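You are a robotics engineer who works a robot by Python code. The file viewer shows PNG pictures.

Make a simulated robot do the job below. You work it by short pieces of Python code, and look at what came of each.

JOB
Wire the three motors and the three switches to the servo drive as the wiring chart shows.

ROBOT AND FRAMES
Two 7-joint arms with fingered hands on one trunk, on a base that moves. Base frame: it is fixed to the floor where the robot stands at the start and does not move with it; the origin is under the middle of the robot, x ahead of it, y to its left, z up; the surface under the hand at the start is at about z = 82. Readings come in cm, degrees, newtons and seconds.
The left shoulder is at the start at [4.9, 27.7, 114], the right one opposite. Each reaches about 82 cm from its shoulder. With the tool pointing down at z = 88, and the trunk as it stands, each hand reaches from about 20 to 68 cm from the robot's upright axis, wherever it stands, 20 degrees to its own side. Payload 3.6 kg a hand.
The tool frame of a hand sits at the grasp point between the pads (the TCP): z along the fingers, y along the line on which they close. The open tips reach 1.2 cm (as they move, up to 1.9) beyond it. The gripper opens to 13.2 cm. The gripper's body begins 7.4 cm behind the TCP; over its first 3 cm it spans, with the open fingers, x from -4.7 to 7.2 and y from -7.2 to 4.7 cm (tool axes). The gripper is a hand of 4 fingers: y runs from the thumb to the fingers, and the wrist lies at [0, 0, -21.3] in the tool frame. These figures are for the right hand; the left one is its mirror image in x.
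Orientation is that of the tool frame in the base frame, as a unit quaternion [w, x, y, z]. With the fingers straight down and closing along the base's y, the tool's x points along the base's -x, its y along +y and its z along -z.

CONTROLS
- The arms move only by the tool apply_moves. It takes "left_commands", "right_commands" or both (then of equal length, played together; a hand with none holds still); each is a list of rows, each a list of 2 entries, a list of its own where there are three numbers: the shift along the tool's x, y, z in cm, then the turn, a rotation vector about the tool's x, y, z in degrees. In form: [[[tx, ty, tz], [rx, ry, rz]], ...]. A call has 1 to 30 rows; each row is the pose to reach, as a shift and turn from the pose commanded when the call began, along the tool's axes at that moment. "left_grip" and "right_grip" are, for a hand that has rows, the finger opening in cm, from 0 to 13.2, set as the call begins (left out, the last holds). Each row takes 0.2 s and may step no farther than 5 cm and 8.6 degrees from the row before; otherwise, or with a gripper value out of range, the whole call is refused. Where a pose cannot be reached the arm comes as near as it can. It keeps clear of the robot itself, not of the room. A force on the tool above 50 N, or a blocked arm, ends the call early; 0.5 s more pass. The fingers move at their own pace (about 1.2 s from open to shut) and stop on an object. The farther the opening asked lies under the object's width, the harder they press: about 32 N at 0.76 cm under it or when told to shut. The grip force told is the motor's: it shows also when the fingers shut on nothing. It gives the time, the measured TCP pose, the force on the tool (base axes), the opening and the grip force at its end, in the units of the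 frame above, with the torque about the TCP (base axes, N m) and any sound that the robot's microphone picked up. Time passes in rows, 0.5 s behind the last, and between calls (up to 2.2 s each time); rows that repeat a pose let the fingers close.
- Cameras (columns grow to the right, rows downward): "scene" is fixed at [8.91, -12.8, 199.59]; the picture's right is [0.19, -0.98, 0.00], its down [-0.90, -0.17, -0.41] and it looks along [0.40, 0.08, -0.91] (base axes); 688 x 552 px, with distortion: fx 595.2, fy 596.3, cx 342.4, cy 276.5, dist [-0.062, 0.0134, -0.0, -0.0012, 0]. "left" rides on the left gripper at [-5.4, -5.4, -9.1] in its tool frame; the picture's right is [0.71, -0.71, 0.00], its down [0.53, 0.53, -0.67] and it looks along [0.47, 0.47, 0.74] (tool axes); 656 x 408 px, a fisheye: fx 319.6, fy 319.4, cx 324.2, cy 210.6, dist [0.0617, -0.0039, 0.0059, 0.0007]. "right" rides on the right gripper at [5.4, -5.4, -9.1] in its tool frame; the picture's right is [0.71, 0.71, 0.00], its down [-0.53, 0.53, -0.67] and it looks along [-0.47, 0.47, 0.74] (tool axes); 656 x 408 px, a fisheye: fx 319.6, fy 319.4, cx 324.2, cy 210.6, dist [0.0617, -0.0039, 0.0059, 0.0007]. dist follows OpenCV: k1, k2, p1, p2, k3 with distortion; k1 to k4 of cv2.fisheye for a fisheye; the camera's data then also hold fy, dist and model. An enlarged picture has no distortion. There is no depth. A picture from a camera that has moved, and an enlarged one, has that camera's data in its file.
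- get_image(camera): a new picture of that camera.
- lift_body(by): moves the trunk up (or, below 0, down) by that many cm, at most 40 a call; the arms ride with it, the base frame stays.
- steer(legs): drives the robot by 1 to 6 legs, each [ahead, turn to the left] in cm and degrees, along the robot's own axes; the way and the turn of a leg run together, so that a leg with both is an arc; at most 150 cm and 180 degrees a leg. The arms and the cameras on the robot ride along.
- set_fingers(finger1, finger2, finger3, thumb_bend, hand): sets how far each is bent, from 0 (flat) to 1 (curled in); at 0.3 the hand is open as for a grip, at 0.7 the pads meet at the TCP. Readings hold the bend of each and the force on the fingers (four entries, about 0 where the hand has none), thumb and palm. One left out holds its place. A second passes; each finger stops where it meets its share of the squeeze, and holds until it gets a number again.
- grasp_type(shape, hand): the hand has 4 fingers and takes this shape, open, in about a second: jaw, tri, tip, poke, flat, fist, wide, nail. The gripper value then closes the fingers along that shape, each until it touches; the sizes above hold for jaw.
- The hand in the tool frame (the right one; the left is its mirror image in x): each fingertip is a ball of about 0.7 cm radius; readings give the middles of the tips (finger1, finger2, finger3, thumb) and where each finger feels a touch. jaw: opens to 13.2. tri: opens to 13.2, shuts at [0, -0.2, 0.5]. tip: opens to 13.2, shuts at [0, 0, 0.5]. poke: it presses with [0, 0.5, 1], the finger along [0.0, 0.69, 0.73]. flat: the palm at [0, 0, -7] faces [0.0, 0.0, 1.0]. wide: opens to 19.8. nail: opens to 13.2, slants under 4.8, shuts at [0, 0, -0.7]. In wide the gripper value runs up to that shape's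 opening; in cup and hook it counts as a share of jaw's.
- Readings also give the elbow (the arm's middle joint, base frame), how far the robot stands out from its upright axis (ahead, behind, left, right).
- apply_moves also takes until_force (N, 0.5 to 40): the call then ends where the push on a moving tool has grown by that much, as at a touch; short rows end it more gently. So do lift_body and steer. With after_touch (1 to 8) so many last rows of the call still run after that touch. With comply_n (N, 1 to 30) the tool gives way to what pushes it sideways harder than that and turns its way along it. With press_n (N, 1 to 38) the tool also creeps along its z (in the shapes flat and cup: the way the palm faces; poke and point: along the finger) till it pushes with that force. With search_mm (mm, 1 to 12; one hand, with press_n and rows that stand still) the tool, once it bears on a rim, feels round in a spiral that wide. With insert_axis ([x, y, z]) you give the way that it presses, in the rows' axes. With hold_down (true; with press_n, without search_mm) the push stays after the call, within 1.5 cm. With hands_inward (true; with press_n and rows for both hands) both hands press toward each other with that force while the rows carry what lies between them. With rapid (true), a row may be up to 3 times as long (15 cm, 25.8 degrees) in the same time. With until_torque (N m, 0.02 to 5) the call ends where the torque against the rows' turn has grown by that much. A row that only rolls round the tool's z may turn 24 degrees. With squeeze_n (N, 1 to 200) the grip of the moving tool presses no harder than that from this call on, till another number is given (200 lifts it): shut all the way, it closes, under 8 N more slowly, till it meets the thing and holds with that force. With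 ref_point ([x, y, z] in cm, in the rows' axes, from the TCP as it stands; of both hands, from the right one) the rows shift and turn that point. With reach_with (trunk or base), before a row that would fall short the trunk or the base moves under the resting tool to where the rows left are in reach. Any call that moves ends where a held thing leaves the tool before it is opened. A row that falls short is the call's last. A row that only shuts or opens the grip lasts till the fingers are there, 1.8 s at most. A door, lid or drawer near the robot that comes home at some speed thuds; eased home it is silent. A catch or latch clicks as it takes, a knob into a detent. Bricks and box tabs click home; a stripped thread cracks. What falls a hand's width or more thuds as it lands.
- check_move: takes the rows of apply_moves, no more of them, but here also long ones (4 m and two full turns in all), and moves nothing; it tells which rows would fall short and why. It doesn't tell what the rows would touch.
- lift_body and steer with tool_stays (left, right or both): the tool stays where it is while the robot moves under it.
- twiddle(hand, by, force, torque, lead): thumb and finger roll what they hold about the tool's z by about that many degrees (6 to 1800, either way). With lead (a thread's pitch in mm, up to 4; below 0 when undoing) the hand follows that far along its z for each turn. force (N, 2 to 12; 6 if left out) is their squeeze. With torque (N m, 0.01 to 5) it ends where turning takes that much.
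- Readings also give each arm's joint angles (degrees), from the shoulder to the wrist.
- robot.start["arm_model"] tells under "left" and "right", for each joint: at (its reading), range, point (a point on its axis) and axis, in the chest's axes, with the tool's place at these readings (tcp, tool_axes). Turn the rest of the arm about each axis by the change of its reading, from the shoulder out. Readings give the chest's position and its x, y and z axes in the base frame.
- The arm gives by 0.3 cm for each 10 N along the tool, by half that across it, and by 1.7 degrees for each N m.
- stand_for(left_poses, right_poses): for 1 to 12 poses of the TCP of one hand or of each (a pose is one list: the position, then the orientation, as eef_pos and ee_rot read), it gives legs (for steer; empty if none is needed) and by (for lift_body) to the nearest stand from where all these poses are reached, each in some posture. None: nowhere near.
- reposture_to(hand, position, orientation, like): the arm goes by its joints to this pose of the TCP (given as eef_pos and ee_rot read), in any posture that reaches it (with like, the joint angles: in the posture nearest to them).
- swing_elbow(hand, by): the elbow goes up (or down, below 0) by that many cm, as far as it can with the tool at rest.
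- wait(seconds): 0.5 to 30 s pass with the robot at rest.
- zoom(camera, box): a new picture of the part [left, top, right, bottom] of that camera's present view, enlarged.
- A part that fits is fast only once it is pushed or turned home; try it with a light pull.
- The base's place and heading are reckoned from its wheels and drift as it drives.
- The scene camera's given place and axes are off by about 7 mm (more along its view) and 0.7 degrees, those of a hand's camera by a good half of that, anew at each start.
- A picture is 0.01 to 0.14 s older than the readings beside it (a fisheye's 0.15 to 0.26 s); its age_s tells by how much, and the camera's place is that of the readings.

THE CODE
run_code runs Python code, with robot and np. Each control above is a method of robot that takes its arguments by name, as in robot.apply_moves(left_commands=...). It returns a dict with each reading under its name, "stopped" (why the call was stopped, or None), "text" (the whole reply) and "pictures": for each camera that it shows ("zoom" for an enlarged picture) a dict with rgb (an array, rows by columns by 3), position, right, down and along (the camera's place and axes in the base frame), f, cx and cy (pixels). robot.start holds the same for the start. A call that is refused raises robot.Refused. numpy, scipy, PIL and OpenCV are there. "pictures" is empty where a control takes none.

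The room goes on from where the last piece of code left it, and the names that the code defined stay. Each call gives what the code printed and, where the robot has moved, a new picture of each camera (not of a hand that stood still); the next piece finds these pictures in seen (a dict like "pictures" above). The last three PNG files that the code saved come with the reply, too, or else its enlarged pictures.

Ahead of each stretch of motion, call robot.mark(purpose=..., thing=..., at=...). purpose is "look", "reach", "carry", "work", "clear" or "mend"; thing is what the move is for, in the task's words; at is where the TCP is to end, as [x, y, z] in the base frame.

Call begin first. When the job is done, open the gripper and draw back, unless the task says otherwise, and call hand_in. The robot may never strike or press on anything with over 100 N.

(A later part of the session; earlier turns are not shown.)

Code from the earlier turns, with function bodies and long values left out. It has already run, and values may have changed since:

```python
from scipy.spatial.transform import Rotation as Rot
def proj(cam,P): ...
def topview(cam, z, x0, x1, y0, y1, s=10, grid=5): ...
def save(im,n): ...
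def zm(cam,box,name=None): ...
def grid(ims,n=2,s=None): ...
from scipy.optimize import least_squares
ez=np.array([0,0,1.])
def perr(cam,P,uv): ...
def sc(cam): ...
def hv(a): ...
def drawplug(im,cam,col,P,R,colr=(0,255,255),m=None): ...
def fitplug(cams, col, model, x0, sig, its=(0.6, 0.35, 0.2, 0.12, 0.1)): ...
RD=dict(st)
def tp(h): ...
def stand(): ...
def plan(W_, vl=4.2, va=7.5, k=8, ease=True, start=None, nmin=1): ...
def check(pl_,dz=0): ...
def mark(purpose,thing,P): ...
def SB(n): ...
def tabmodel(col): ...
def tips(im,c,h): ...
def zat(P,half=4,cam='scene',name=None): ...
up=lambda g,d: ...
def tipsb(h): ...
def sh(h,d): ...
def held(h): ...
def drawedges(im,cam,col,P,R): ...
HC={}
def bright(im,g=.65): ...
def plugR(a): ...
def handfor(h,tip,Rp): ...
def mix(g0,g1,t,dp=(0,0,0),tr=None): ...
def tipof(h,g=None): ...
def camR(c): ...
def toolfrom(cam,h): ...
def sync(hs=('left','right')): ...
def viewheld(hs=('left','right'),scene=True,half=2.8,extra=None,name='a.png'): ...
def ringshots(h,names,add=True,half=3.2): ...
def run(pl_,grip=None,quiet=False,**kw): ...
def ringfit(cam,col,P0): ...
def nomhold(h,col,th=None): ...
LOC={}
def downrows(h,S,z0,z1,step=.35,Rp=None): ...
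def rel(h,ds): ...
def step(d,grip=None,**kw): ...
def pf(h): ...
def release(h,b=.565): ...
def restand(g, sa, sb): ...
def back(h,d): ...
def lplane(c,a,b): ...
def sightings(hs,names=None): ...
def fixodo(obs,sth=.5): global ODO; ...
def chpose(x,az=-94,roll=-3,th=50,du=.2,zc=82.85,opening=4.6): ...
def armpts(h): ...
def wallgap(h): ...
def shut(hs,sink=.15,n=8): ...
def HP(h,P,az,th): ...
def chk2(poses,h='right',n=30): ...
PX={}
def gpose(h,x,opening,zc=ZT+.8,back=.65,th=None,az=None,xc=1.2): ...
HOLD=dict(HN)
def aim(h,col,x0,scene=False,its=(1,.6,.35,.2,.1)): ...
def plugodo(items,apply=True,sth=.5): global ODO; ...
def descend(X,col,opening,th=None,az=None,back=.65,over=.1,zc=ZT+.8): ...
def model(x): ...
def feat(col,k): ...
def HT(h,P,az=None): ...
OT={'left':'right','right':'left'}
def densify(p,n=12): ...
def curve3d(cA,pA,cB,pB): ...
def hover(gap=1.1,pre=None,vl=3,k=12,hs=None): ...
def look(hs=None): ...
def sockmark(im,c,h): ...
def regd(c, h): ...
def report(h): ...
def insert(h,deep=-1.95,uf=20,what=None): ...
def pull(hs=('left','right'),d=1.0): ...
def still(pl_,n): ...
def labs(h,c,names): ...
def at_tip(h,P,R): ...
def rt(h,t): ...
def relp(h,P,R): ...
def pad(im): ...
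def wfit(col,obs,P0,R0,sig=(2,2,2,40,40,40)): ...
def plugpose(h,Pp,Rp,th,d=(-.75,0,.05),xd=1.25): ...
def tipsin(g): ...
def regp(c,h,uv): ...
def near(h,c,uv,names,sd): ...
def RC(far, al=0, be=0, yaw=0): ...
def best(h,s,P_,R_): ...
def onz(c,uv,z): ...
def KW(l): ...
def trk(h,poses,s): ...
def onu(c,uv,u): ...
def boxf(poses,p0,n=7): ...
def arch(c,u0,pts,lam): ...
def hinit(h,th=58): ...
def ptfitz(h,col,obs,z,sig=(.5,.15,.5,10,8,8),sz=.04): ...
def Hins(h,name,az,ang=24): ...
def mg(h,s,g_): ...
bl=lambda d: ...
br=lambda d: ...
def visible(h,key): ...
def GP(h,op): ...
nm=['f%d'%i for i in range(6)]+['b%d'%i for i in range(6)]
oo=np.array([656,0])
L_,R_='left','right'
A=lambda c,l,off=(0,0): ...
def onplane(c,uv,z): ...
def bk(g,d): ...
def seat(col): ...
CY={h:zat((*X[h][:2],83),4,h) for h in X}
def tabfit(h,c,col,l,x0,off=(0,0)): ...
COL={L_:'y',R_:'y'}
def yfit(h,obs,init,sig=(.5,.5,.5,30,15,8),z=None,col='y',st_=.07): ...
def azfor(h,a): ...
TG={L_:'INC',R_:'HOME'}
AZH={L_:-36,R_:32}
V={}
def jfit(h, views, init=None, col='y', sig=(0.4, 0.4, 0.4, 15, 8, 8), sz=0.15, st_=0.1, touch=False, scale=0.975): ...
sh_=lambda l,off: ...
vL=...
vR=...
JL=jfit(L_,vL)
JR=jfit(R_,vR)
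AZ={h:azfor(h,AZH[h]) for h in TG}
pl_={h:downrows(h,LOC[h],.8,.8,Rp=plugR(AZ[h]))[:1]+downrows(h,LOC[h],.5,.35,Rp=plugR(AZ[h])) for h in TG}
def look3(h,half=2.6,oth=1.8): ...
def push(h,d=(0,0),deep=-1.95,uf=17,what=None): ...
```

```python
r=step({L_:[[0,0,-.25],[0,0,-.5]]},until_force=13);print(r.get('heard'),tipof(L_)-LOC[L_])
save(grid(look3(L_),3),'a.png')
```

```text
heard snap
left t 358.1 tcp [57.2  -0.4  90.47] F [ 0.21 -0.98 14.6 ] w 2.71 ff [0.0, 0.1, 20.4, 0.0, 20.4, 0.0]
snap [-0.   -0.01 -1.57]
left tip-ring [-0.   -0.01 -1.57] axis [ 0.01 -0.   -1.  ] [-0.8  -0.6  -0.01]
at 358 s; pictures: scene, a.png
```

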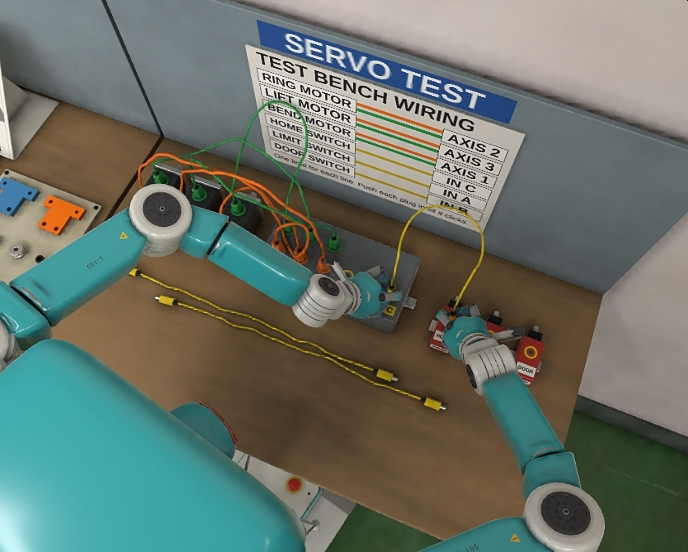

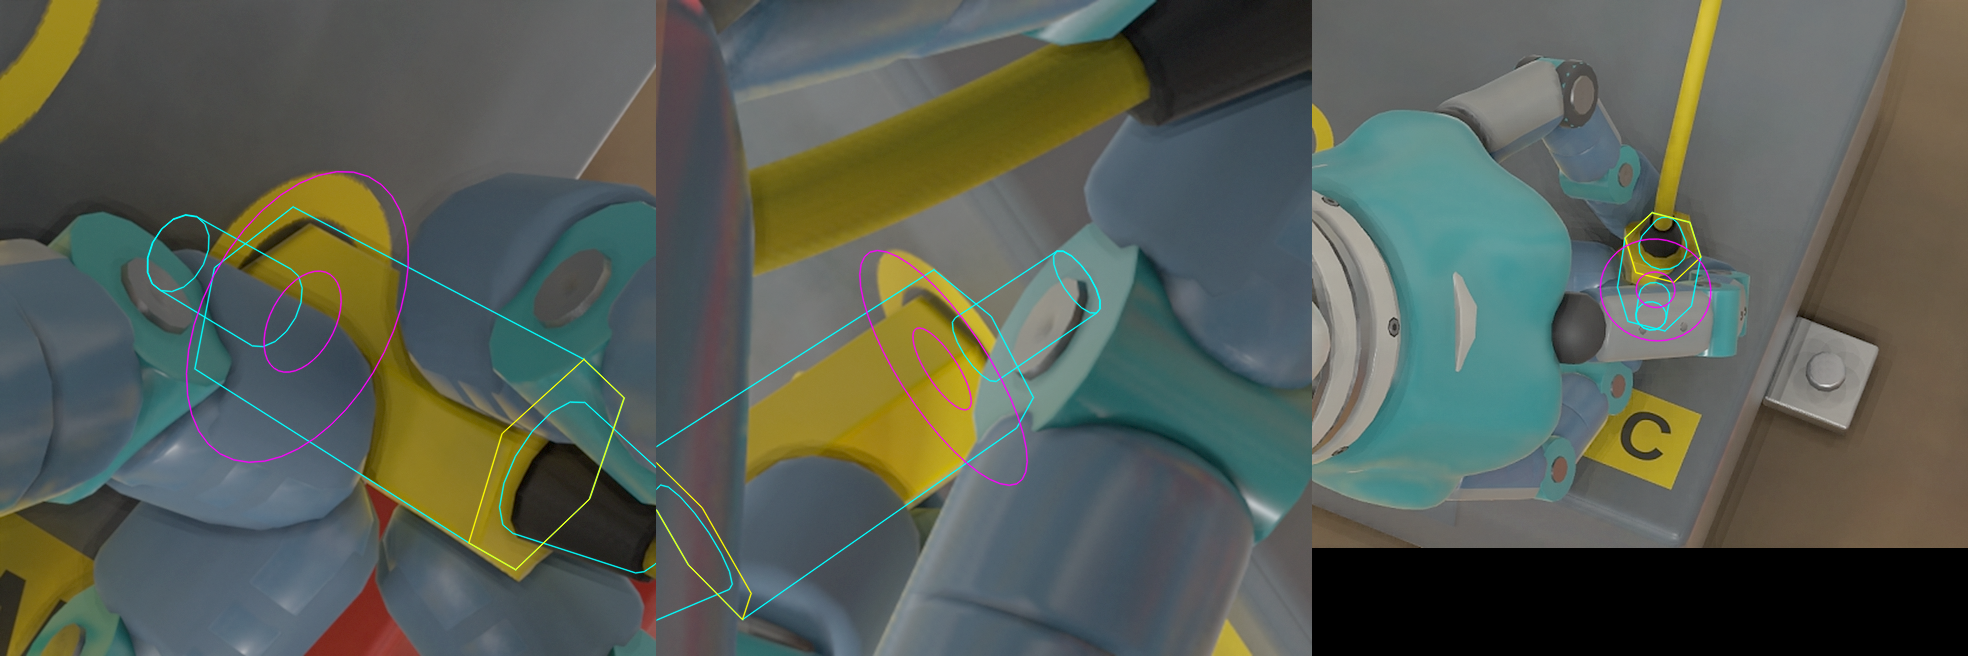

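```python
c=V[R_][0];uv=proj(c,LOC[R_])[0];d=onplane(c,uv+[5,-7],LOC[R_][2])-LOC[R_];print(d)
hd=push(R_,d[:2]+[-.04,.05],deep=-2.25,uf=18,what='yellow plug into HOME switch')
save(grid(look3(R_,oth=-1),3),'a.png')
```

```text
[ 0.02 -0.1   0.  ]
left_touch [None, None, [1.34, -0.15, 0.26], [0.32, -1.4, 0.28]]
right_touch [None, None, [-1.39, -0.17, 0.19], [-0.23, -1.31, 0.33]]
heard snap
right t 360.2 tcp [ 57.26 -14.51  87.73] F [-2.81 -1.22 12.6 ] w 2.61 ff [0.0, 0.0, 20.3, 0.1, 20.0, 0.0] q [68, 53, -95, 84, -102, 15, 50] err [0.17 0.06 0.63] [ 0.45 -0.4  -0.31]
right depth [ 0.17  0.03 -1.61] HEARD snap
right tip-ring [ 0.17  0.03 -1.61] axis [ 0.01  0.01 -1.  ] [ 0.83 -0.56  0.  ]
at 360 s; pictures: scene, right, a.png
```

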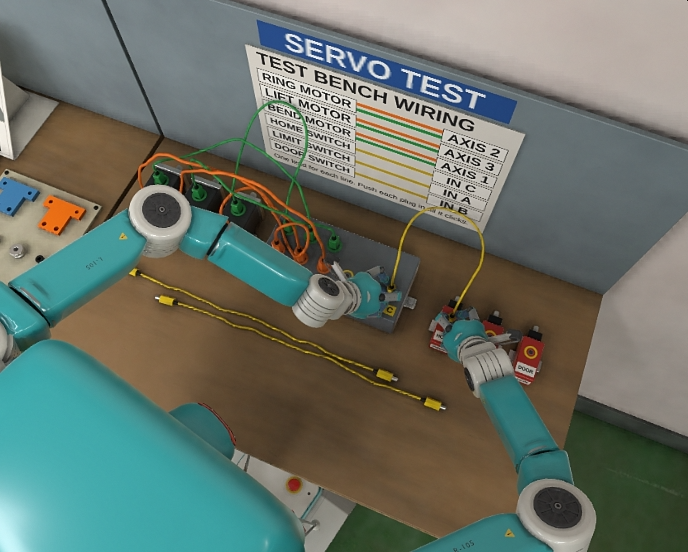

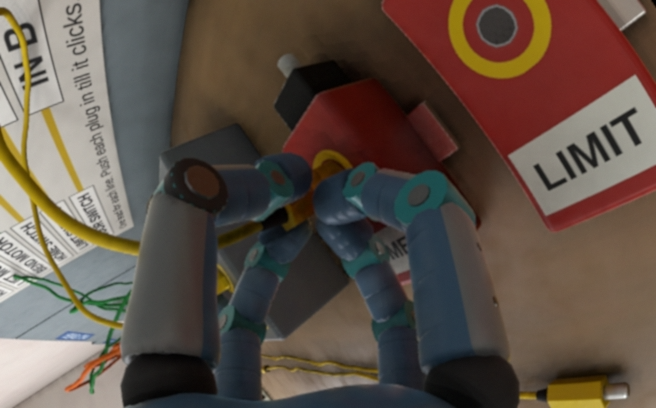

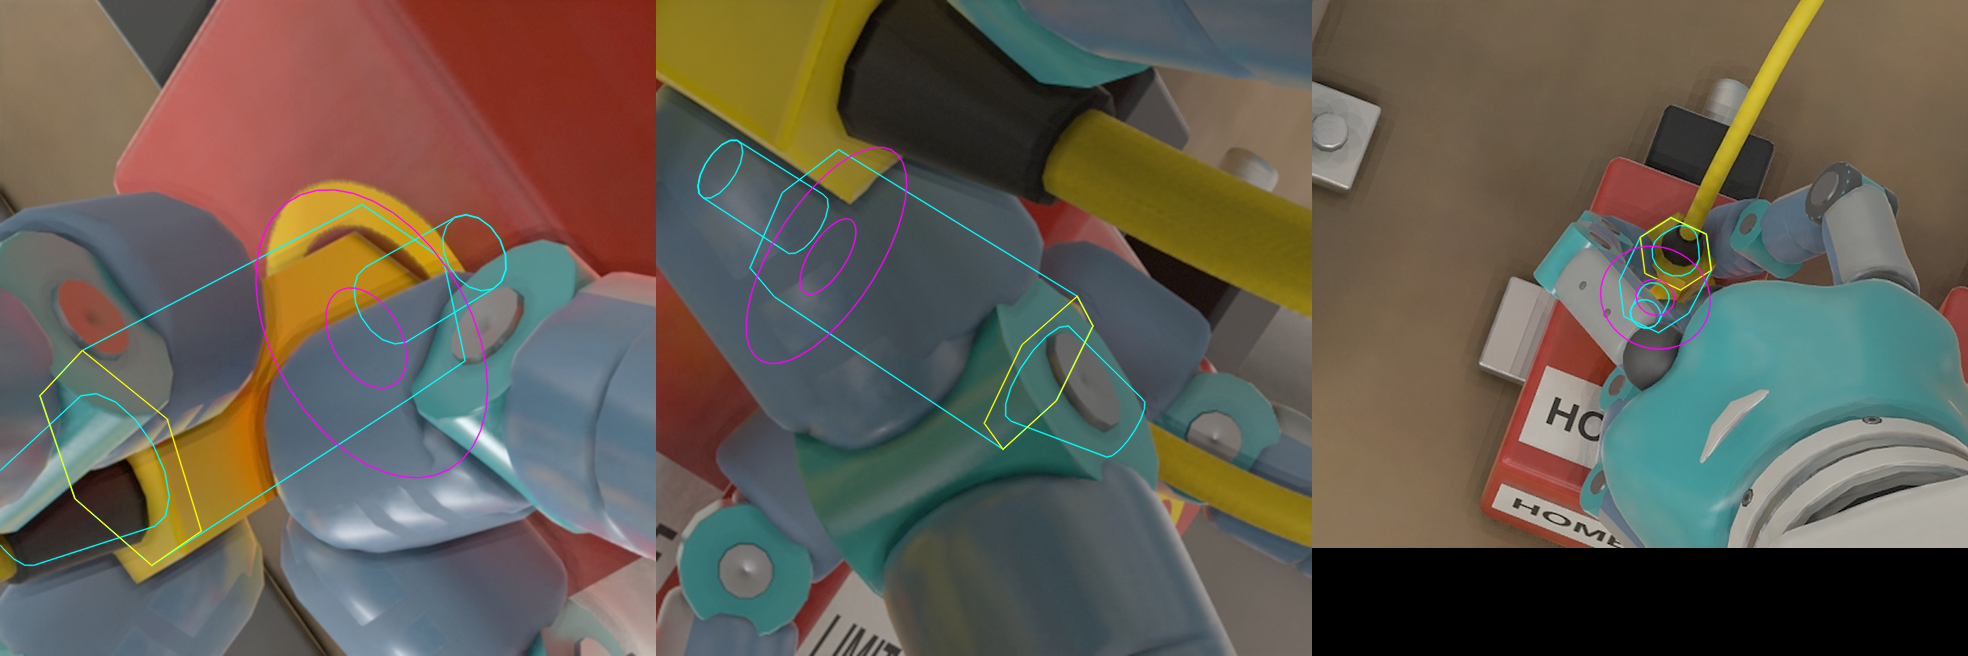

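```python
mark('work','light pull on the plugs',tp(L_)[0])
r=step({L_:[[0,0,.65],[0,0,1.1],[0,0,1.25]],R_:[[0,0,.55],[0,0,.95],[0,0,1.15]]});print([round((tipof(h)-LOC[h])[2],2) for h in TG],r.get('heard'))
ims=[]
for k in [('Y2',0),('Y2',1),('Y1',0),('Y1',1)]:
    c=zat((*PX[k][:2],83),4.5);x,n_,e,sd=fitplug([c],'y',tabmodel('y'),PX[k],np.array([.6,.6,3]),its=(1,.6,.35,.2,.1));print(k,x,x-PX[k],n_,round(e,3),sd)
    ims.append(drawplug(bright(c['rgb']),c,'y',*tabmodel('y')(x)[:2]))
    if n_>25 and e<.02: PX[k]=x
save(grid(ims,2),'a.png')
c=sc(zm('scene',[100,230,480,440]));save(topview(c,82.3,34,54,-24,60,s=20),'b.png')
```

```text
left t 361.3 tcp [57.28 -0.39 90.77] F [-1.56 -1.77 -7.3 ] w 2.66 ff [0.0, 0.0, 23.3, 0.1, 22.5, 0.0]
right t 361.3 tcp [ 57.39 -14.59  88.05] F [-1.21  0.87 -4.8 ] w 2.56 ff [0.0, 0.0, 18.9, 0.1, 17.2, 0.1]
[np.float64(-1.29), np.float64(-1.32)] None
('Y2', 0) [40.74 42.38 97.43] [-0.    0.    0.29] 36 0.008 [0.01 0.02 0.48]
('Y2', 1) [ 41.94 -16.5  -88.71] [0.01 0.02 0.24] 38 0.01 [0.01 0.01 0.46]
('Y1', 0) [43.76 53.15 90.33] [ 0.    0.02 -0.68] 18 0.011 [0.01 0.03 1.11]
('Y1', 1) [ 43.68  -5.74 -90.15] [ 0.01 -0.    0.4 ] 38 0.011 [0.01 0.01 0.47]
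at 361 s; pictures: scene, a.png, b.png
```

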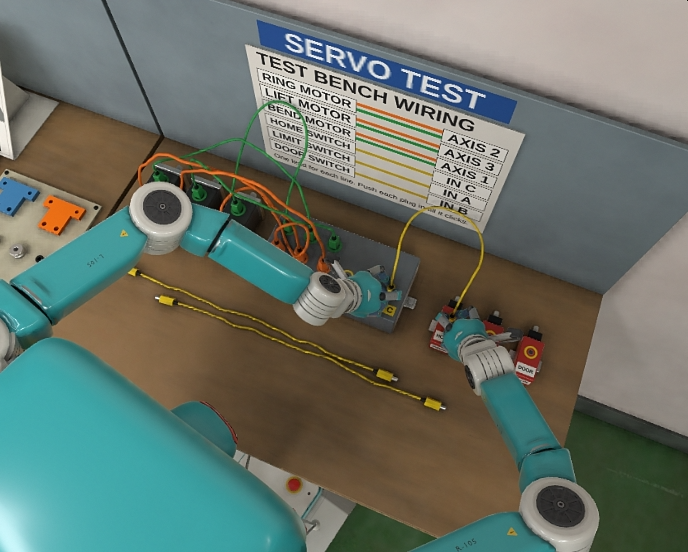

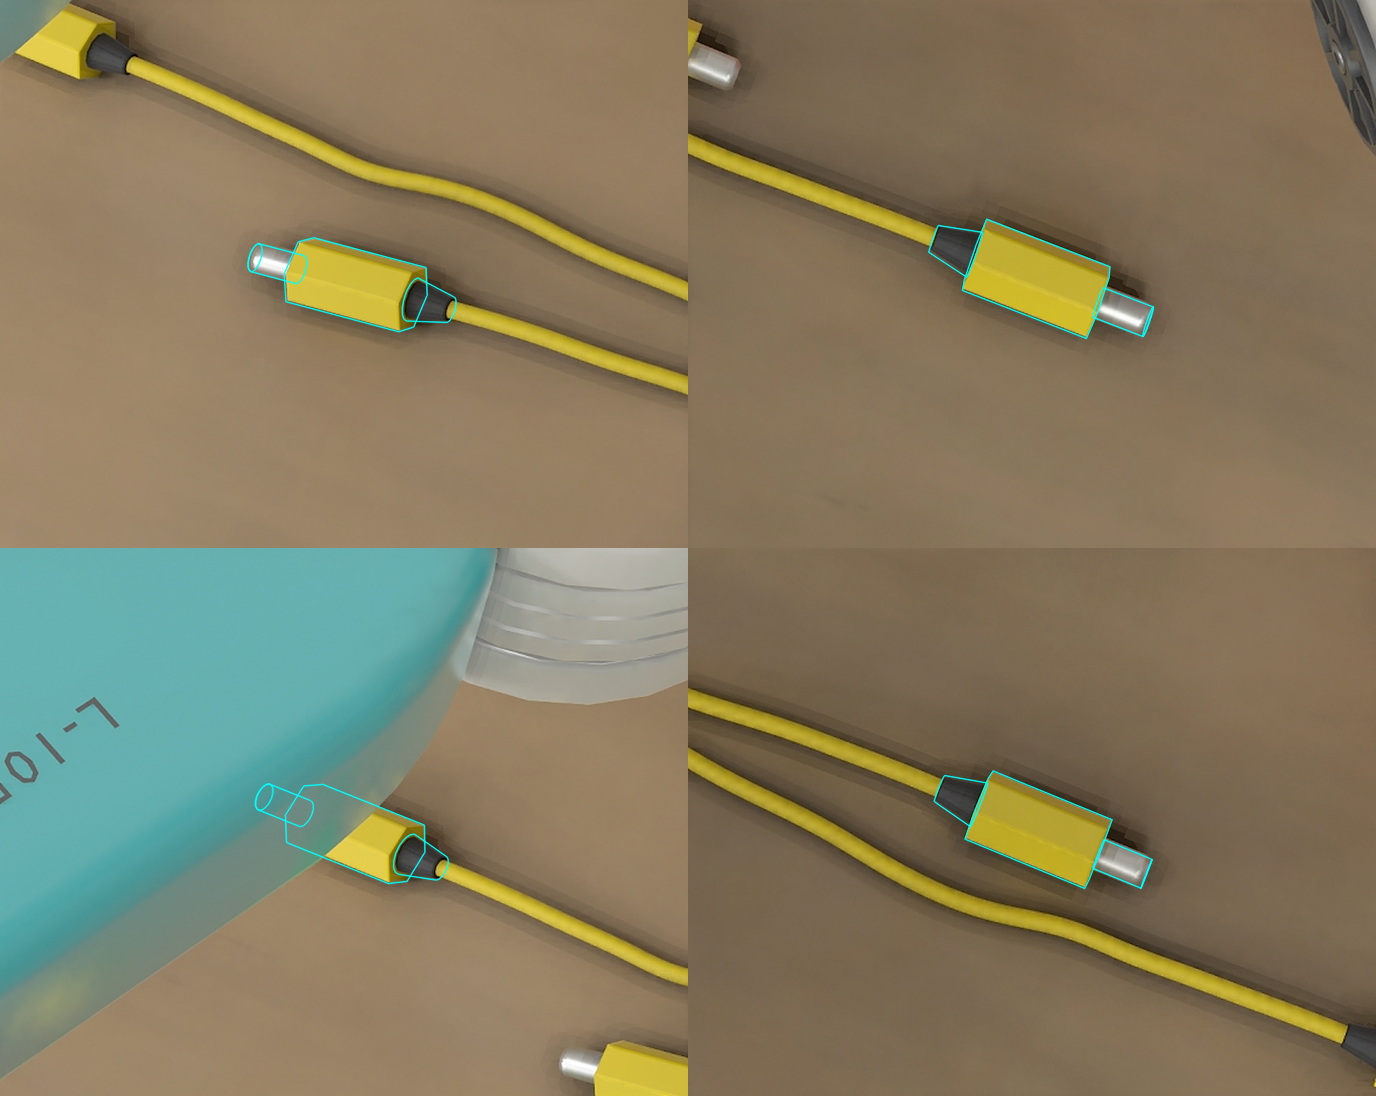

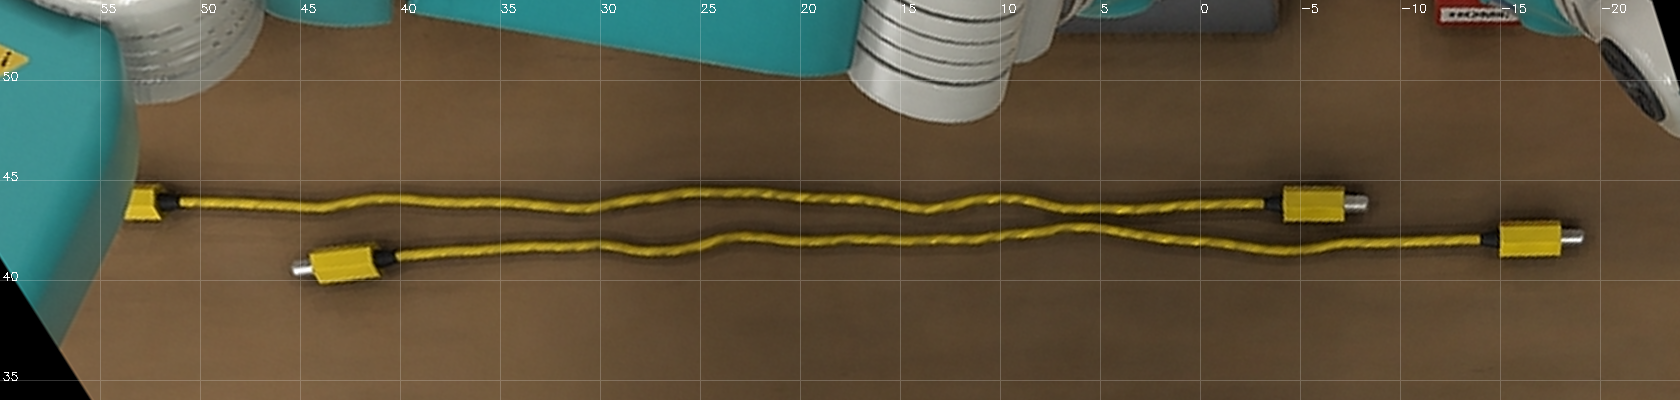

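```python
print({k:PX[k] for k in PX if k[0] in('Y1','Y2')})
for n,h,azs in[('INB',L_,(-25,-15,-8,0)),('INA',L_,(-15,-8,0,8)),('DOOR',R_,(0,15,30)),('LIMIT',R_,(0,15,30))]:
    for a in azs:
        g_=handfor(h,SB(n),plugR(azfor(h,a)));cam=g_[0]+g_[1]@np.array([-5.4 if h==L_ else 5.4,-5.4,-9.1])
        print(n,a,trk(h,[g_,up(g_,4),(g_[0]+[-7,0,4],g_[1])],stand()),'cam',cam.round(1))
X={L_:PX[('Y2',0)]+[-.2,.3,0],R_:PX[('Y2',1)]+[-.25,.08,0]};AZP={L_:95,R_:None};OPY=3.8
G={h:GP(h,OPY) for h in X};s0={h:up(tp(h),-.15) for h in X}
Wp={L_:[bk(s0[L_],4.5),(np.array([47,11,96.]),mix(s0[L_],G[L_],.2)[1]),(np.array([42,31,94.]),mix(s0[L_],G[L_],.8)[1]),up(G[L_],4)],
    R_:[bk(s0[R_],4.5),(np.array([49,-17,93.]),mix(s0[R_],G[R_],.25)[1]),(np.array([43.5,-16.5,91.5]),mix(s0[R_],G[R_],.8)[1]),up(G[R_],4)]}
pl_=plan(Wp,start=s0);pl_={h:[s0[h]]*2+pl_[h] for h in pl_};print(len(pl_[L_]),check(pl_))
for h in X:
    print(h,trk(h,pl_[h][::2]+[G[h]],stand()),G[h][0])
    print(np.array([np.r_[p,p+R@np.array([-5.4 if h==L_ else 5.4,-5.4,-9.1])] for p,R in pl_[h]]).round(1)[::2])
```

```text
{('Y1', 0): array([43.75, 53.13, 91.02]), ('Y1', 1): array([ 43.68,  -5.74, -90.15]), ('Y2', 0): array([40.74, 42.38, 97.43]), ('Y2', 1): array([ 41.94, -16.5 , -88.71])}
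INB -25 [21, 24, 19] cam [54.7 13.8 98.4]
INB -15 [21, 23, 19] cam [53.  13.1 98.4]
INB -8 [20, 22, 18] cam [51.9 12.4 98.4]
INB 0 [19, 21, 17] cam [50.7 11.4 98.4]
INA -15 [18, 21, 17] cam [53.  17.9 98.4]
INA -8 [18, 20, 16] cam [51.9 17.2 98.4]
INA 0 [17, 19, 14] cam [50.7 16.2 98.4]
INA 8 [16, 18, 10] cam [49.7 15.1 98.4]
DOOR 0 [34, 38, 31] cam [ 51.4 -38.7  96.3]
DOOR 15 [66, 62, 47] cam [ 53.6 -40.2  96.3]
DOOR 30 [63, 68, 56] cam [ 56.2 -41.1  96.3]
LIMIT 0 [20, 24, 18] cam [ 51.4 -30.2  96.3]
LIMIT 15 [41, 44, 35] cam [ 53.6 -31.7  96.3]
LIMIT 30 [64, 60, 43] cam [ 56.2 -32.6  96.3]
20 every row is in reach
left [24, 23, 29, 33, 30, 31, 32, 33, 29, 24, 24] [40.62 42.28 84.51]
[[ 57.3  -0.4  90.6  56.6   9.5  97.2]
 [ 56.3   0.3  91.9  55.6  10.2  98.5]
 [ 52.2   4.6  94.6  52.3  13.8 102. ]
 [ 47.9   9.9  95.7  49.5  17.7 104.5]
 [ 46.   14.8  95.6  49.2  20.6 105.5]
 [ 44.9  19.5  95.1  49.7  22.8 105.5]
 [ 43.7  24.3  94.7  49.9  24.9 104.8]
 [ 42.5  29.   94.2  49.8  27.  103.4]
 [ 41.5  35.1  92.   49.4  30.8  99.7]
 [ 40.8  41.2  89.   48.9  35.2  95.2]]
right [58, 54, 45, 39, 38, 38, 39, 35, 30, 25, 24] [ 41.68 -16.    84.51]
[[ 57.4 -14.6  87.9  56.5 -24.1  94.9]
 [ 56.4 -15.2  89.2  55.5 -24.8  96.3]
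 [ 52.9 -16.5  91.8  53.1 -25.1 100. ]
 [ 49.7 -16.9  92.8  51.7 -23.6 102.4]
 [ 48.  -16.9  92.7  51.5 -21.4 103.1]
 [ 46.6 -16.8  92.4  51.6 -18.8 103. ]
 [ 45.3 -16.7  92.   51.4 -16.2 102.2]
 [ 44.  -16.5  91.6  50.9 -13.6 100.9]
 [ 42.8 -16.3  90.4  50.2 -11.1  98.1]
 [ 41.9 -16.1  88.8  49.3  -9.2  94.9]]
at 361 s; pictures: scene
```

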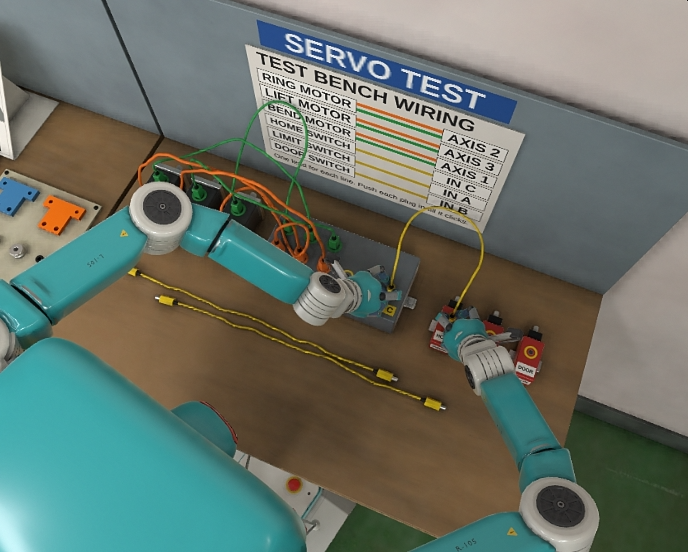

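```python
Wp[L_][-2]=(np.array([42,31,94.5]),Wp[L_][-2][1]);Wp[R_][-2]=(np.array([43.5,-16.5,92.5]),Wp[R_][-2][1])
for h in X: Wp[h][-1]=up(G[h],6.8)
pl_=plan(Wp,start=s0);pl_={h:[s0[h]]*2+pl_[h] for h in pl_};c=check(pl_);print(c)
mark('clear','yellow lead in IN C and HOME; on to the next lead',pl_[L_][-1][0])
if c.startswith('every'): r=run(pl_,grip={L_:OPY,R_:OPY})
def aimy():
    ims=[]
    for h in X:
        c=zat((*X[h][:2],83),3,h);CY[h]=c;x,k,e,sd=fitplug([c],'y',tabmodel('y'),X[h],np.array([.6,.6,.5]),its=(.6,.35,.2,.1));print(h,x,x-X[h],k,round(e,3),sd);XN[h]=x
        ims.append(tips(drawplug(bright(c['rgb']),c,'y',*tabmodel('y')(x)[:2]),c,h))
    save(grid(ims),'a.png')
XN={};aimy()
```

```text
every row is in reach
left t 365.9 tcp [40.37 42.75 91.08] F [ 0.54  0.32 -0.2 ] w 3.78 ff [0.0, 0.0, 0.0, 0.0, 0.0, 0.0] q [90, 39, -119, 113, -88, 93, 61] err [-0.26  0.47 -0.22] [-0.24 -0.35  0.18]
right t 365.9 tcp [ 41.66 -16.05  91.43] F [ 0.47  0.2  -0.4 ] w 3.82 ff [0.0, 0.1, 0.0, 0.0, 0.0, 0.0] q [94, 25, -119, 96, -101, 93, 34] err [-0.02 -0.05  0.13] [-0.07 -0.41  0.05]
left [40.59 42.6  96.97] [ 0.05 -0.08 -0.45] 19 0.003 [0.01 0.02 0.48]
right [ 41.75 -16.48 -88.6 ] [ 0.06 -0.06  0.11] 33 0.013 [0.01 0.02 0.35]
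at 366 s; pictures: scene, right, left, a.png
```

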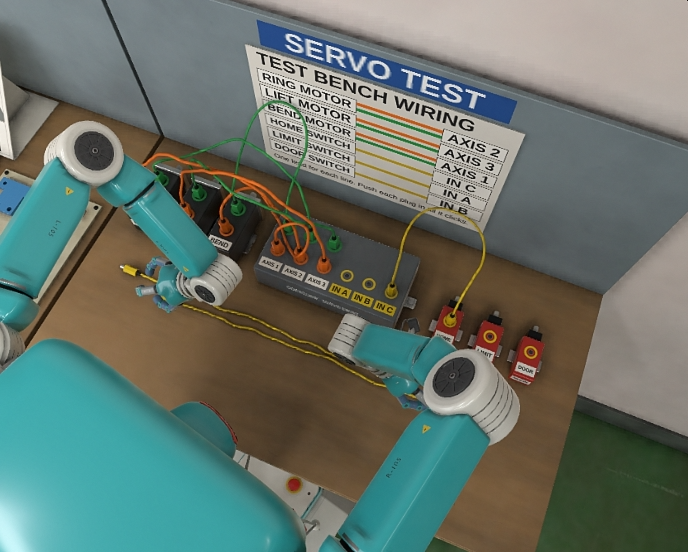

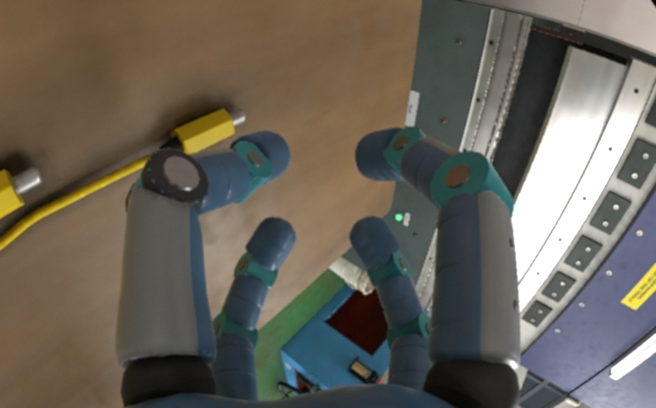

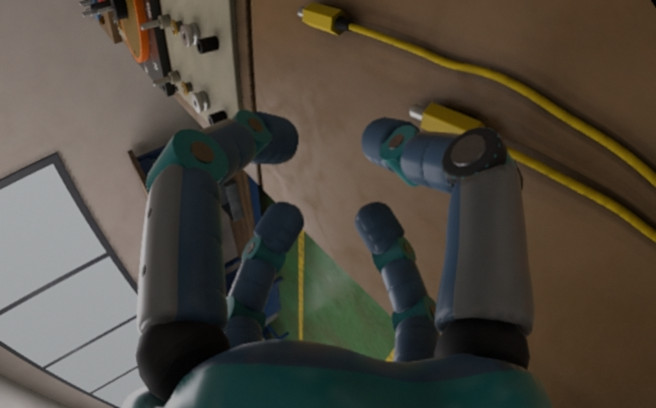

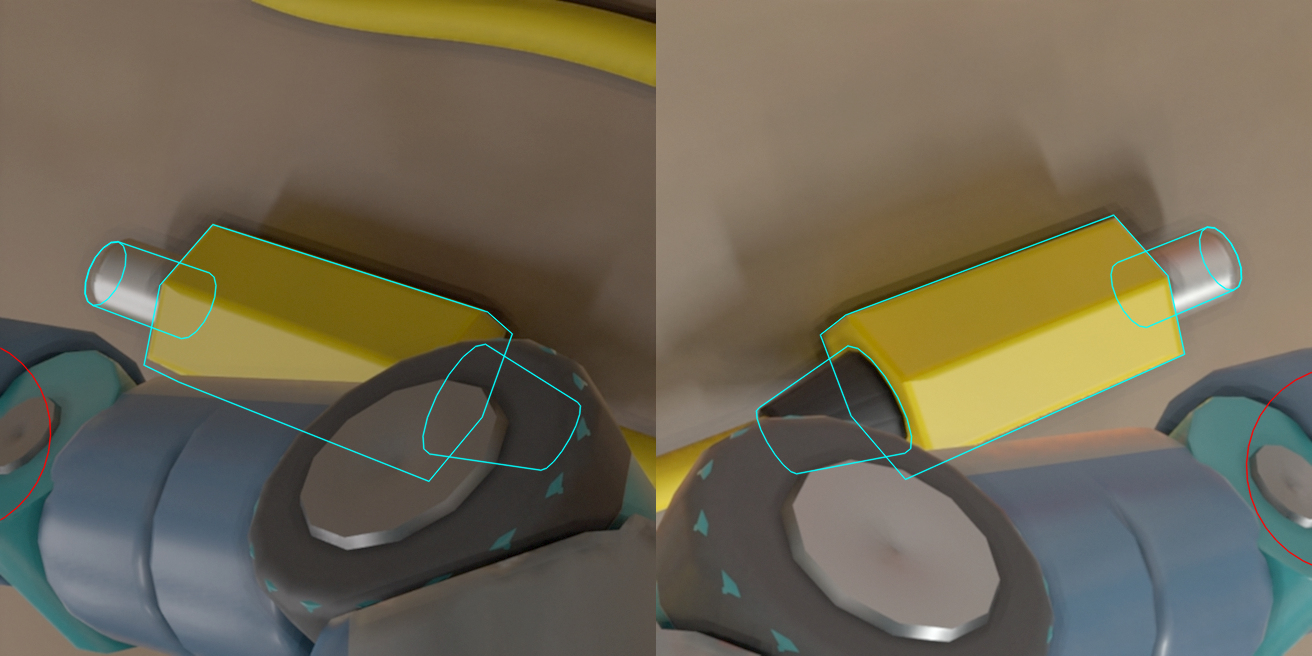

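```python
X={L_:XN[L_]+[-.08,.08,0],R_:XN[R_]+[.1,0,0]}
G={h:GP(h,OPY) for h in X};E={L_:up(G[L_],-.38),R_:up(G[R_],-.18)}
pl_=plan({h:[up(G[h],3.3),E[h]] for h in G},vl=.7,k=5);print(check(pl_))
mark('reach','plugs of the second yellow lead',E[L_][0])
r=run(pl_,until_force=6)
def seaty():
    ims=[]
    for h in X:
        c=zat((*X[h][:2],83),3.2,h);CY[h]=c;P,Rm,_=tabmodel('y')(X[h]);P=P+[0,0,-.25 if h==L_ else -.05];ims.append(tips(drawedges(bright(c['rgb']),c,'y',P,Rm),c,h))
        tb=tipsb(h);lo=tb[np.argsort(tb[:,2])[:2]];t=hv(X[h][2]);m=lo.mean(0)-np.r_[X[h][:2],0];print(h,'tips z',lo[:,2],'along',round(m@t,2),'lateral',round(m@np.cross(ez,t),2))
    save(grid(ims),'a.png')
seaty()
```

```text
every row is in reach
left_touch [None, None, [2.98, -0.49, 0.96], [0.4, -2.72, 1.19]]
right_touch [None, None, [-3.02, -0.46, 0.89], [-0.44, -2.55, 1.17]]
left t 369.6 tcp [40.78 42.06 84.21] F [0.11 0.43 2.9 ] w 3.78 ff [0.1, 0.1, 1.2, 0.0, 1.5, 0.0] q [82, 32, -121, 102, -93, 90, 60] err [ 0.19 -0.22  0.08] [ 0.3  -0.05 -0.25]
right t 369.6 tcp [ 41.76 -15.97  84.45] F [1.09 0.64 4.1 ] w 3.78 ff [0.1, 0.0, 1.9, 0.0, 2.6, 0.0] q [86, 19, -122, 86, -105, 89, 34] err [-0.08  0.1   0.13] [-0.32 -0.02 -0.06]
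left tips z [82.48 82.5 ] along -1.4 lateral -0.21
right tips z [82.78 82.8 ] along -1.25 lateral -0.14
at 370 s; pictures: scene, right, left, a.png
```

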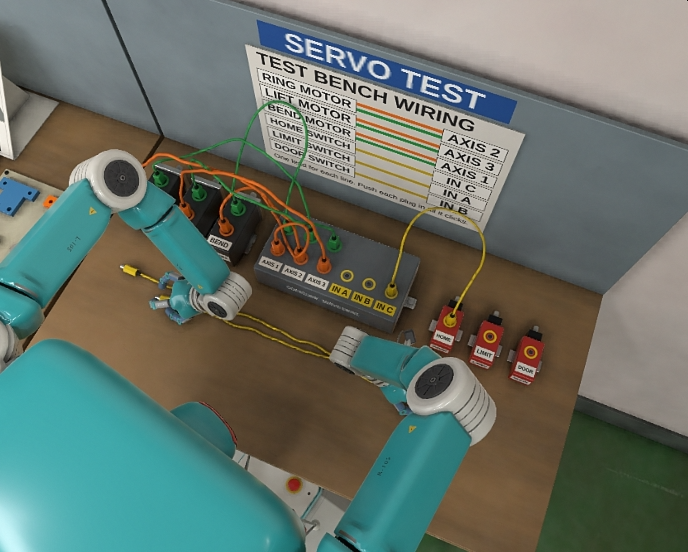

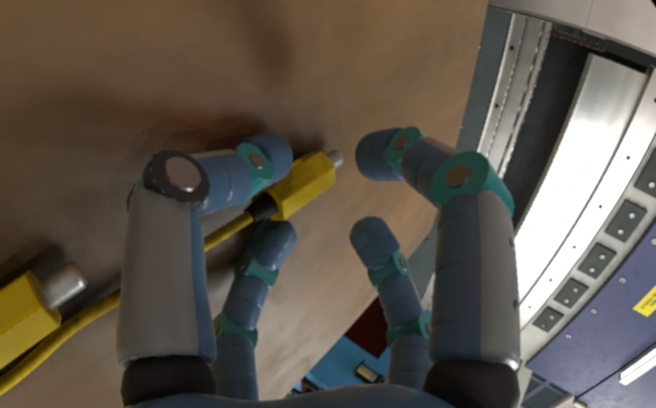

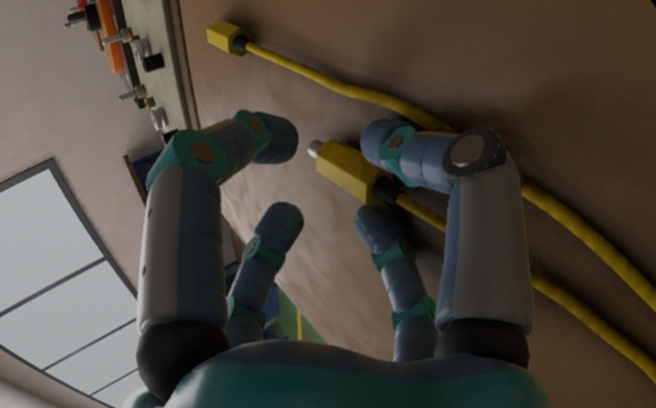

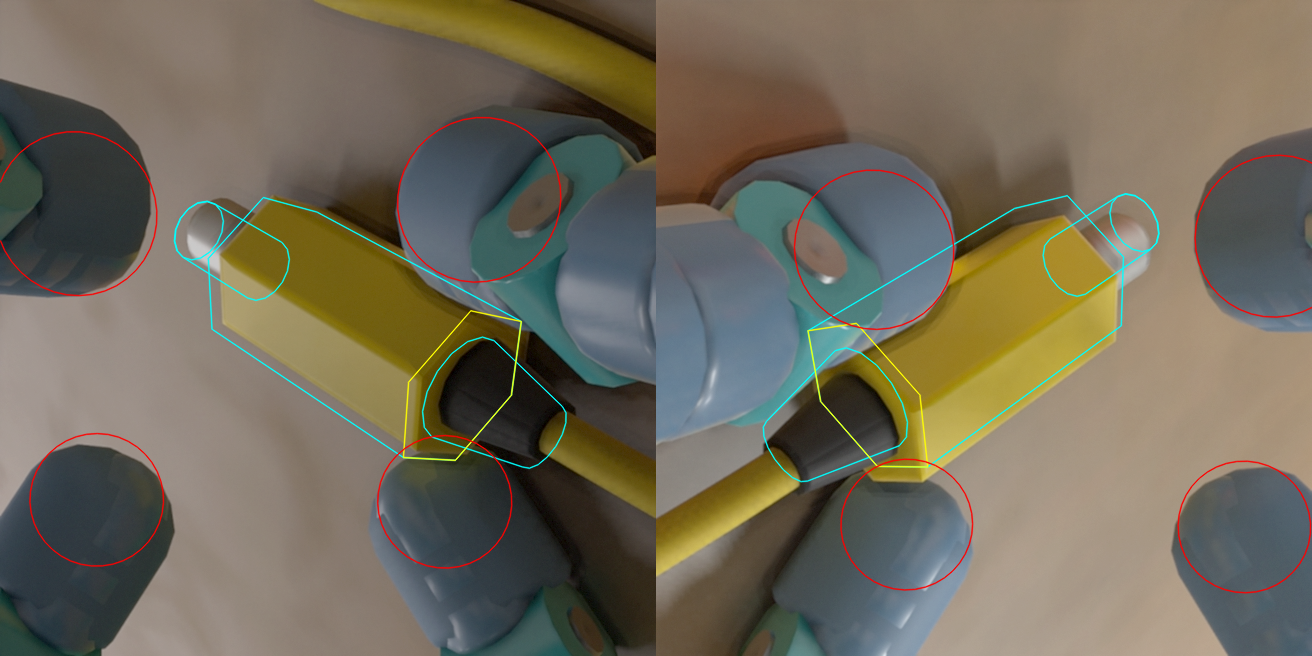

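```python
rw=np.array([[0,0,-.2],[0,0,-.38]]+[[0,0,-.48]]*5)
r=step({L_:rw+[-.08,.1,0],R_:rw},grip={L_:1.0,R_:1.0},squeeze_n=22)
HY={h:HOLD[h] for h in HOLD}
ims=[]
for h in COL:
    print(h,RD[h+'_bend'],tipsb(h).round(2).tolist(),RD[h+'_touch'])
    c=zat(held(h)[0],2.2,h);HC[h]=(None,c);ims.append(bright(c['rgb']));print(h,labs(h,c,nm+['tip','rel']))
save(grid(ims),'a.png')
```

```text
left_mean force [0.67, -0.76, 1.62]
right_mean force [0.2, -0.29, 1.7]
left t 371.1 tcp [40.48 42.22 83.79] F [ 0.35 -1.15  1.5 ] w 2.48 ff [0.0, 0.0, 24.4, 0.0, 23.2, 0.0]
right t 371.1 tcp [ 41.82 -16.09  83.79] F [ 0.69 -0.36  2.5 ] w 2.61 ff [0.0, 0.0, 24.7, 0.0, 26.5, 0.0]
left [0.74, 0.73, 0.67, 0.62] [[40.81, 42.3, 84.2], [40.08, 42.31, 84.29], [39.48, 41.8, 82.85], [41.74, 41.82, 82.65]] [None, None, [1.21, -0.17, 0.34], [0.37, -1.59, 0.49]]
left {'f0': [153, 364], 'f1': [88, 326], 'f2': [111, 209], 'f3': [201, 139], 'f4': [260, 188], 'f5': [235, 296], 'b0': [457, 556], 'b1': [403, 525], 'b2': [442, 400], 'b3': [536, 315], 'b4': [582, 359], 'b5': [542, 475], 'tip': [70, 193], 'rel': [622, 513]}
right [0.73, 0.74, 0.67, 0.62] [[42.28, -16.17, 84.3], [41.54, -16.11, 84.19], [40.76, -15.67, 82.86], [43.08, -15.58, 82.6]] [None, None, [-1.22, -0.16, 0.33], [-0.32, -1.63, 0.41]]
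right {'f0': [450, 134], 'f1': [543, 197], 'f2': [568, 314], 'f3': [502, 359], 'f4': [417, 297], 'f5': [390, 189], 'b0': [127, 302], 'b1': [225, 381], 'b2': [265, 510], 'b3': [207, 550], 'b4': [119, 473], 'b5': [79, 354], 'tip': [578, 190], 'rel': [44, 503]}
at 371 s; pictures: scene, right, left, a.png
```

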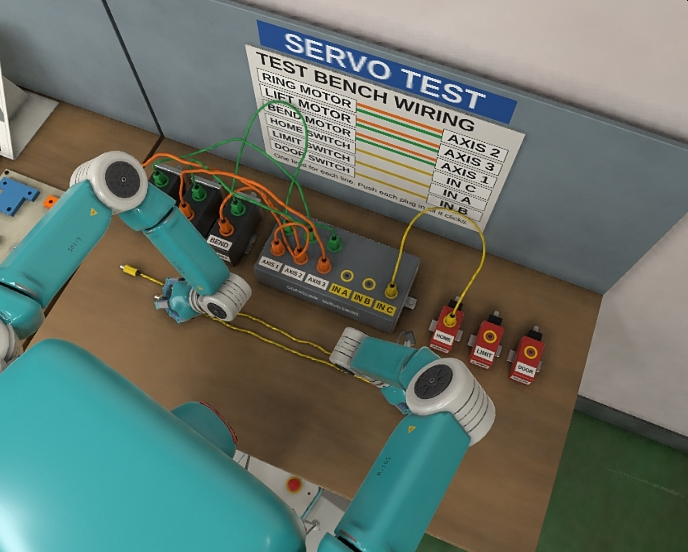

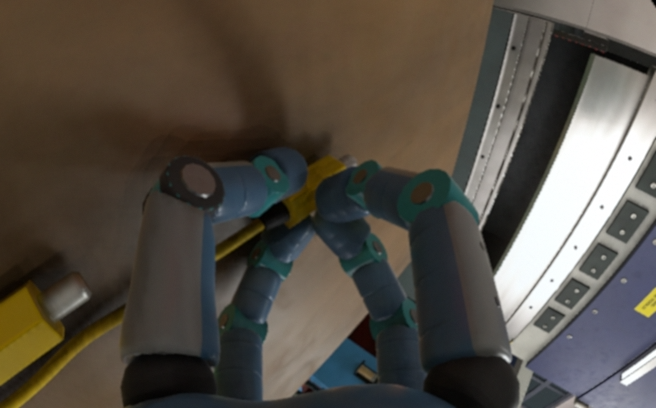

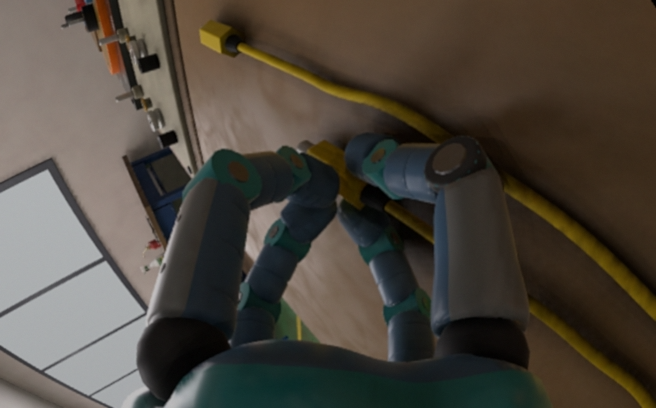

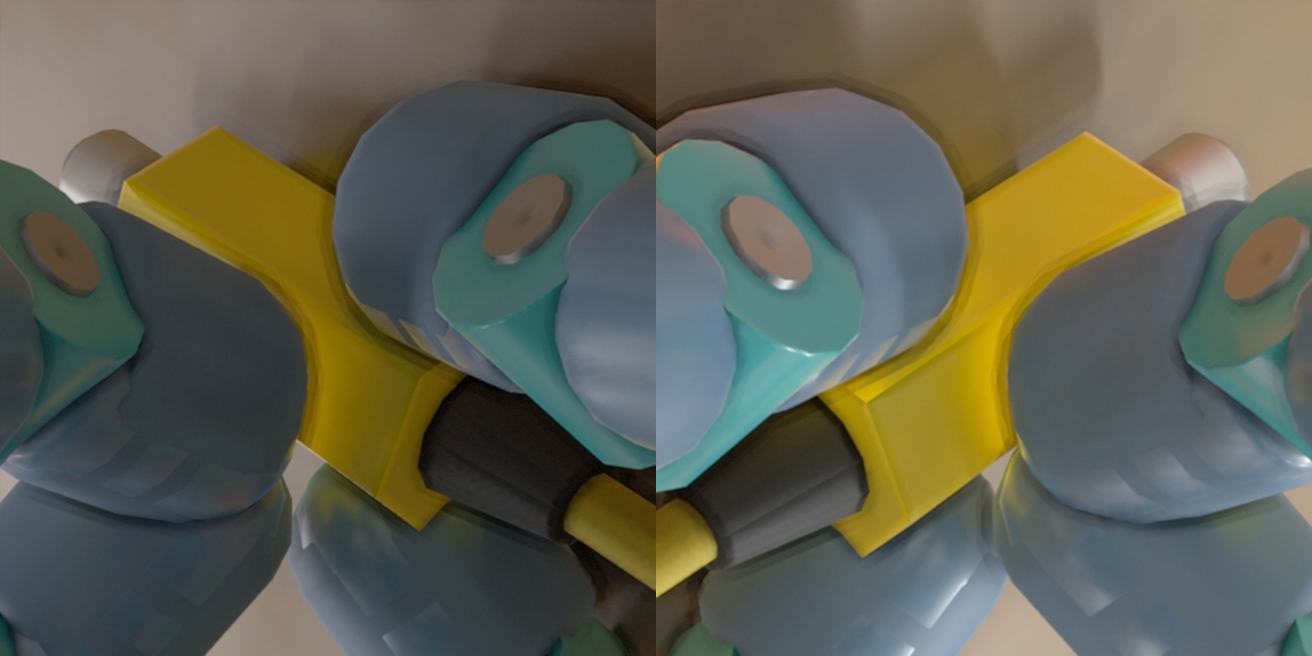

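```python
oL=A(HC[L_][1],[('f3',(217,125),.025),('f2',(123,181),.03),('b2',(418,373),.05),('b1',(380,498),.04),('b0',(421,530),.025)])
oR_=A(HC[R_][1],[('f0',(1086,131),.025),('f1',(1180,192),.03),('b1',(864,401),.04),('b2',(910,521),.04),('b3',(863,557),.025)],oo)
HOLD[L_]=yfit(L_,oL,HY[L_]);HOLD[R_]=yfit(R_,oR_,HY[R_])
TG={L_:'INB',R_:'DOOR'};AZH={L_:-14,R_:20};AZ={h:azfor(h,AZH[h]) for h in TG};gi={h:HT(h,SB(TG[h])) for h in TG};g0={h:tp(h) for h in TG}
print({h:tipof(h) for h in TG})
PRE={L_:[at_tip(L_,(40.5,43.7,88.5),rt(L_,.08)),at_tip(L_,(43.5,32.5,92.5),rt(L_,.5)),at_tip(L_,(48,17.5,94.7),rt(L_,.95)),HT(L_,(52,7.5,93.8)),HT(L_,(56.3,4.2,92))],
     R_:[at_tip(R_,(42,-19.6,88.5),rt(R_,.08)),at_tip(R_,(44,-22.5,92.3),rt(R_,.5)),at_tip(R_,(48,-25.5,93.7),rt(R_,.95)),HT(R_,(52,-29.3,91.8)),HT(R_,(56.3,-30.7,89.2))]}
g={h:HT(h,SB(TG[h])+[0,0,1.3]) for h in TG}
def show():
    pl_=plan({h:PRE[h]+[g[h]] for h in TG},vl=3.3,k=10);print(len(pl_[L_]),check(pl_))
    for i in range(0,len(pl_[L_]),2):
        a=relp(L_,*pl_[L_][i]);b=relp(R_,*pl_[R_][i]);p,R=pl_[L_][i];print(i,a.round(1),b.round(1),round(np.linalg.norm(a-b),1),tipof(L_,pl_[L_][i])[2].round(1),tipof(R_,pl_[R_][i])[2].round(1),'camL',(p+R@np.array([-5.4,-5.4,-9.1])).round(1))
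    for h in TG: print(h,trk(h,pl_[h][::2],stand()))
    print(np.linalg.norm(relp(L_,*tp(L_))-relp(R_,*tp(R_))))
show()
```

```text
left fit [ 0.14 -0.08 -0.04  4.36  3.23 -1.51  0.96] sd [0.07 0.04 0.09 1.82 1.37 0.97 0.01] res [0.01, 0.01, 0.01, 0.06, 0.04] 
  hold [ 0.32 -0.38  1.06] off axis 40.8 tips [[-0.41, 0.25, 1.49], [-0.35, 0.97, 1.31], [-0.84, 1.04, -0.26], [-0.99, -1.13, 0.38]]
right fit [-0.24  0.1   0.17 -0.93 -0.53  3.11  0.97] sd [0.07 0.04 0.09 1.65 1.3  0.9  0.01] res [0.01, 0.01, 0.03, 0.01, 0.02] 
  hold [-0.31 -0.41  0.84] off axis 42.0 tips [[-0.18, -0.18, 1.49], [-0.26, -0.83, 1.11], [-0.78, -1.04, -0.39], [-0.81, 1.21, 0.24]]
{'left': array([40.28, 45.41, 82.77]), 'right': array([ 41.98, -19.11,  82.96])}
24 every row is in reach
0 [40.8 39.9 84. ] [ 41.9 -14.   84.1] 53.9 84.0 84.1 camL [48.7 35.8 91.2]
2 [41.5 38.2 88.8] [ 42.4 -14.6  88.7] 52.7 88.2 88.2 camL [49.  35.5 97. ]
4 [42.6 35.3 91.3] [ 43.3 -15.7  91.1] 51.0 89.7 89.7 camL [ 49.2  34.8 100.6]
6 [43.8 32.4 93.4] [ 44.3 -17.1  93.2] 49.5 90.9 90.8 camL [ 48.9  34.3 103.5]
8 [44.9 29.6 95.5] [ 45.1 -18.5  95.2] 48.1 92.1 92.0 camL [ 48.3  33.6 105.7]
10 [45.9 26.4 96.9] [ 46.  -20.1  96.5] 46.6 92.8 92.5 camL [ 47.3  32.3 106.6]
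12 [46.8 23.1 98. ] [ 46.9 -21.8  97.4] 45.0 93.4 92.8 camL [ 46.2  30.5 106.7]
14 [47.7 19.9 99.1] [ 47.7 -23.6  98.3] 43.5 94.0 93.2 camL [ 45.   28.3 106.3]
16 [48.7 16.1 99.7] [ 48.7 -25.6  98.6] 41.7 94.5 93.4 camL [ 44.4  25.  105.4]
18 [50.8 10.7 99.3] [ 50.8 -27.9  97.6] 38.6 94.1 92.4 camL [ 46.   19.7 104.4]
20 [53.9  6.  98.2] [ 53.9 -29.9  95.8] 36.0 93.0 90.6 camL [ 48.9  15.1 103. ]
22 [57.6  3.9 96. ] [ 57.6 -30.9  93.1] 34.9 90.8 87.9 camL [ 52.5  13.  100.8]
left [25, 28, 27, 23, 20, 17, 16, 15, 19, 22, 23, 25]
right [25, 28, 32, 35, 32, 31, 31, 32, 35, 42, 53, 66]
54.153355572726014
at 371 s; pictures: scene
```

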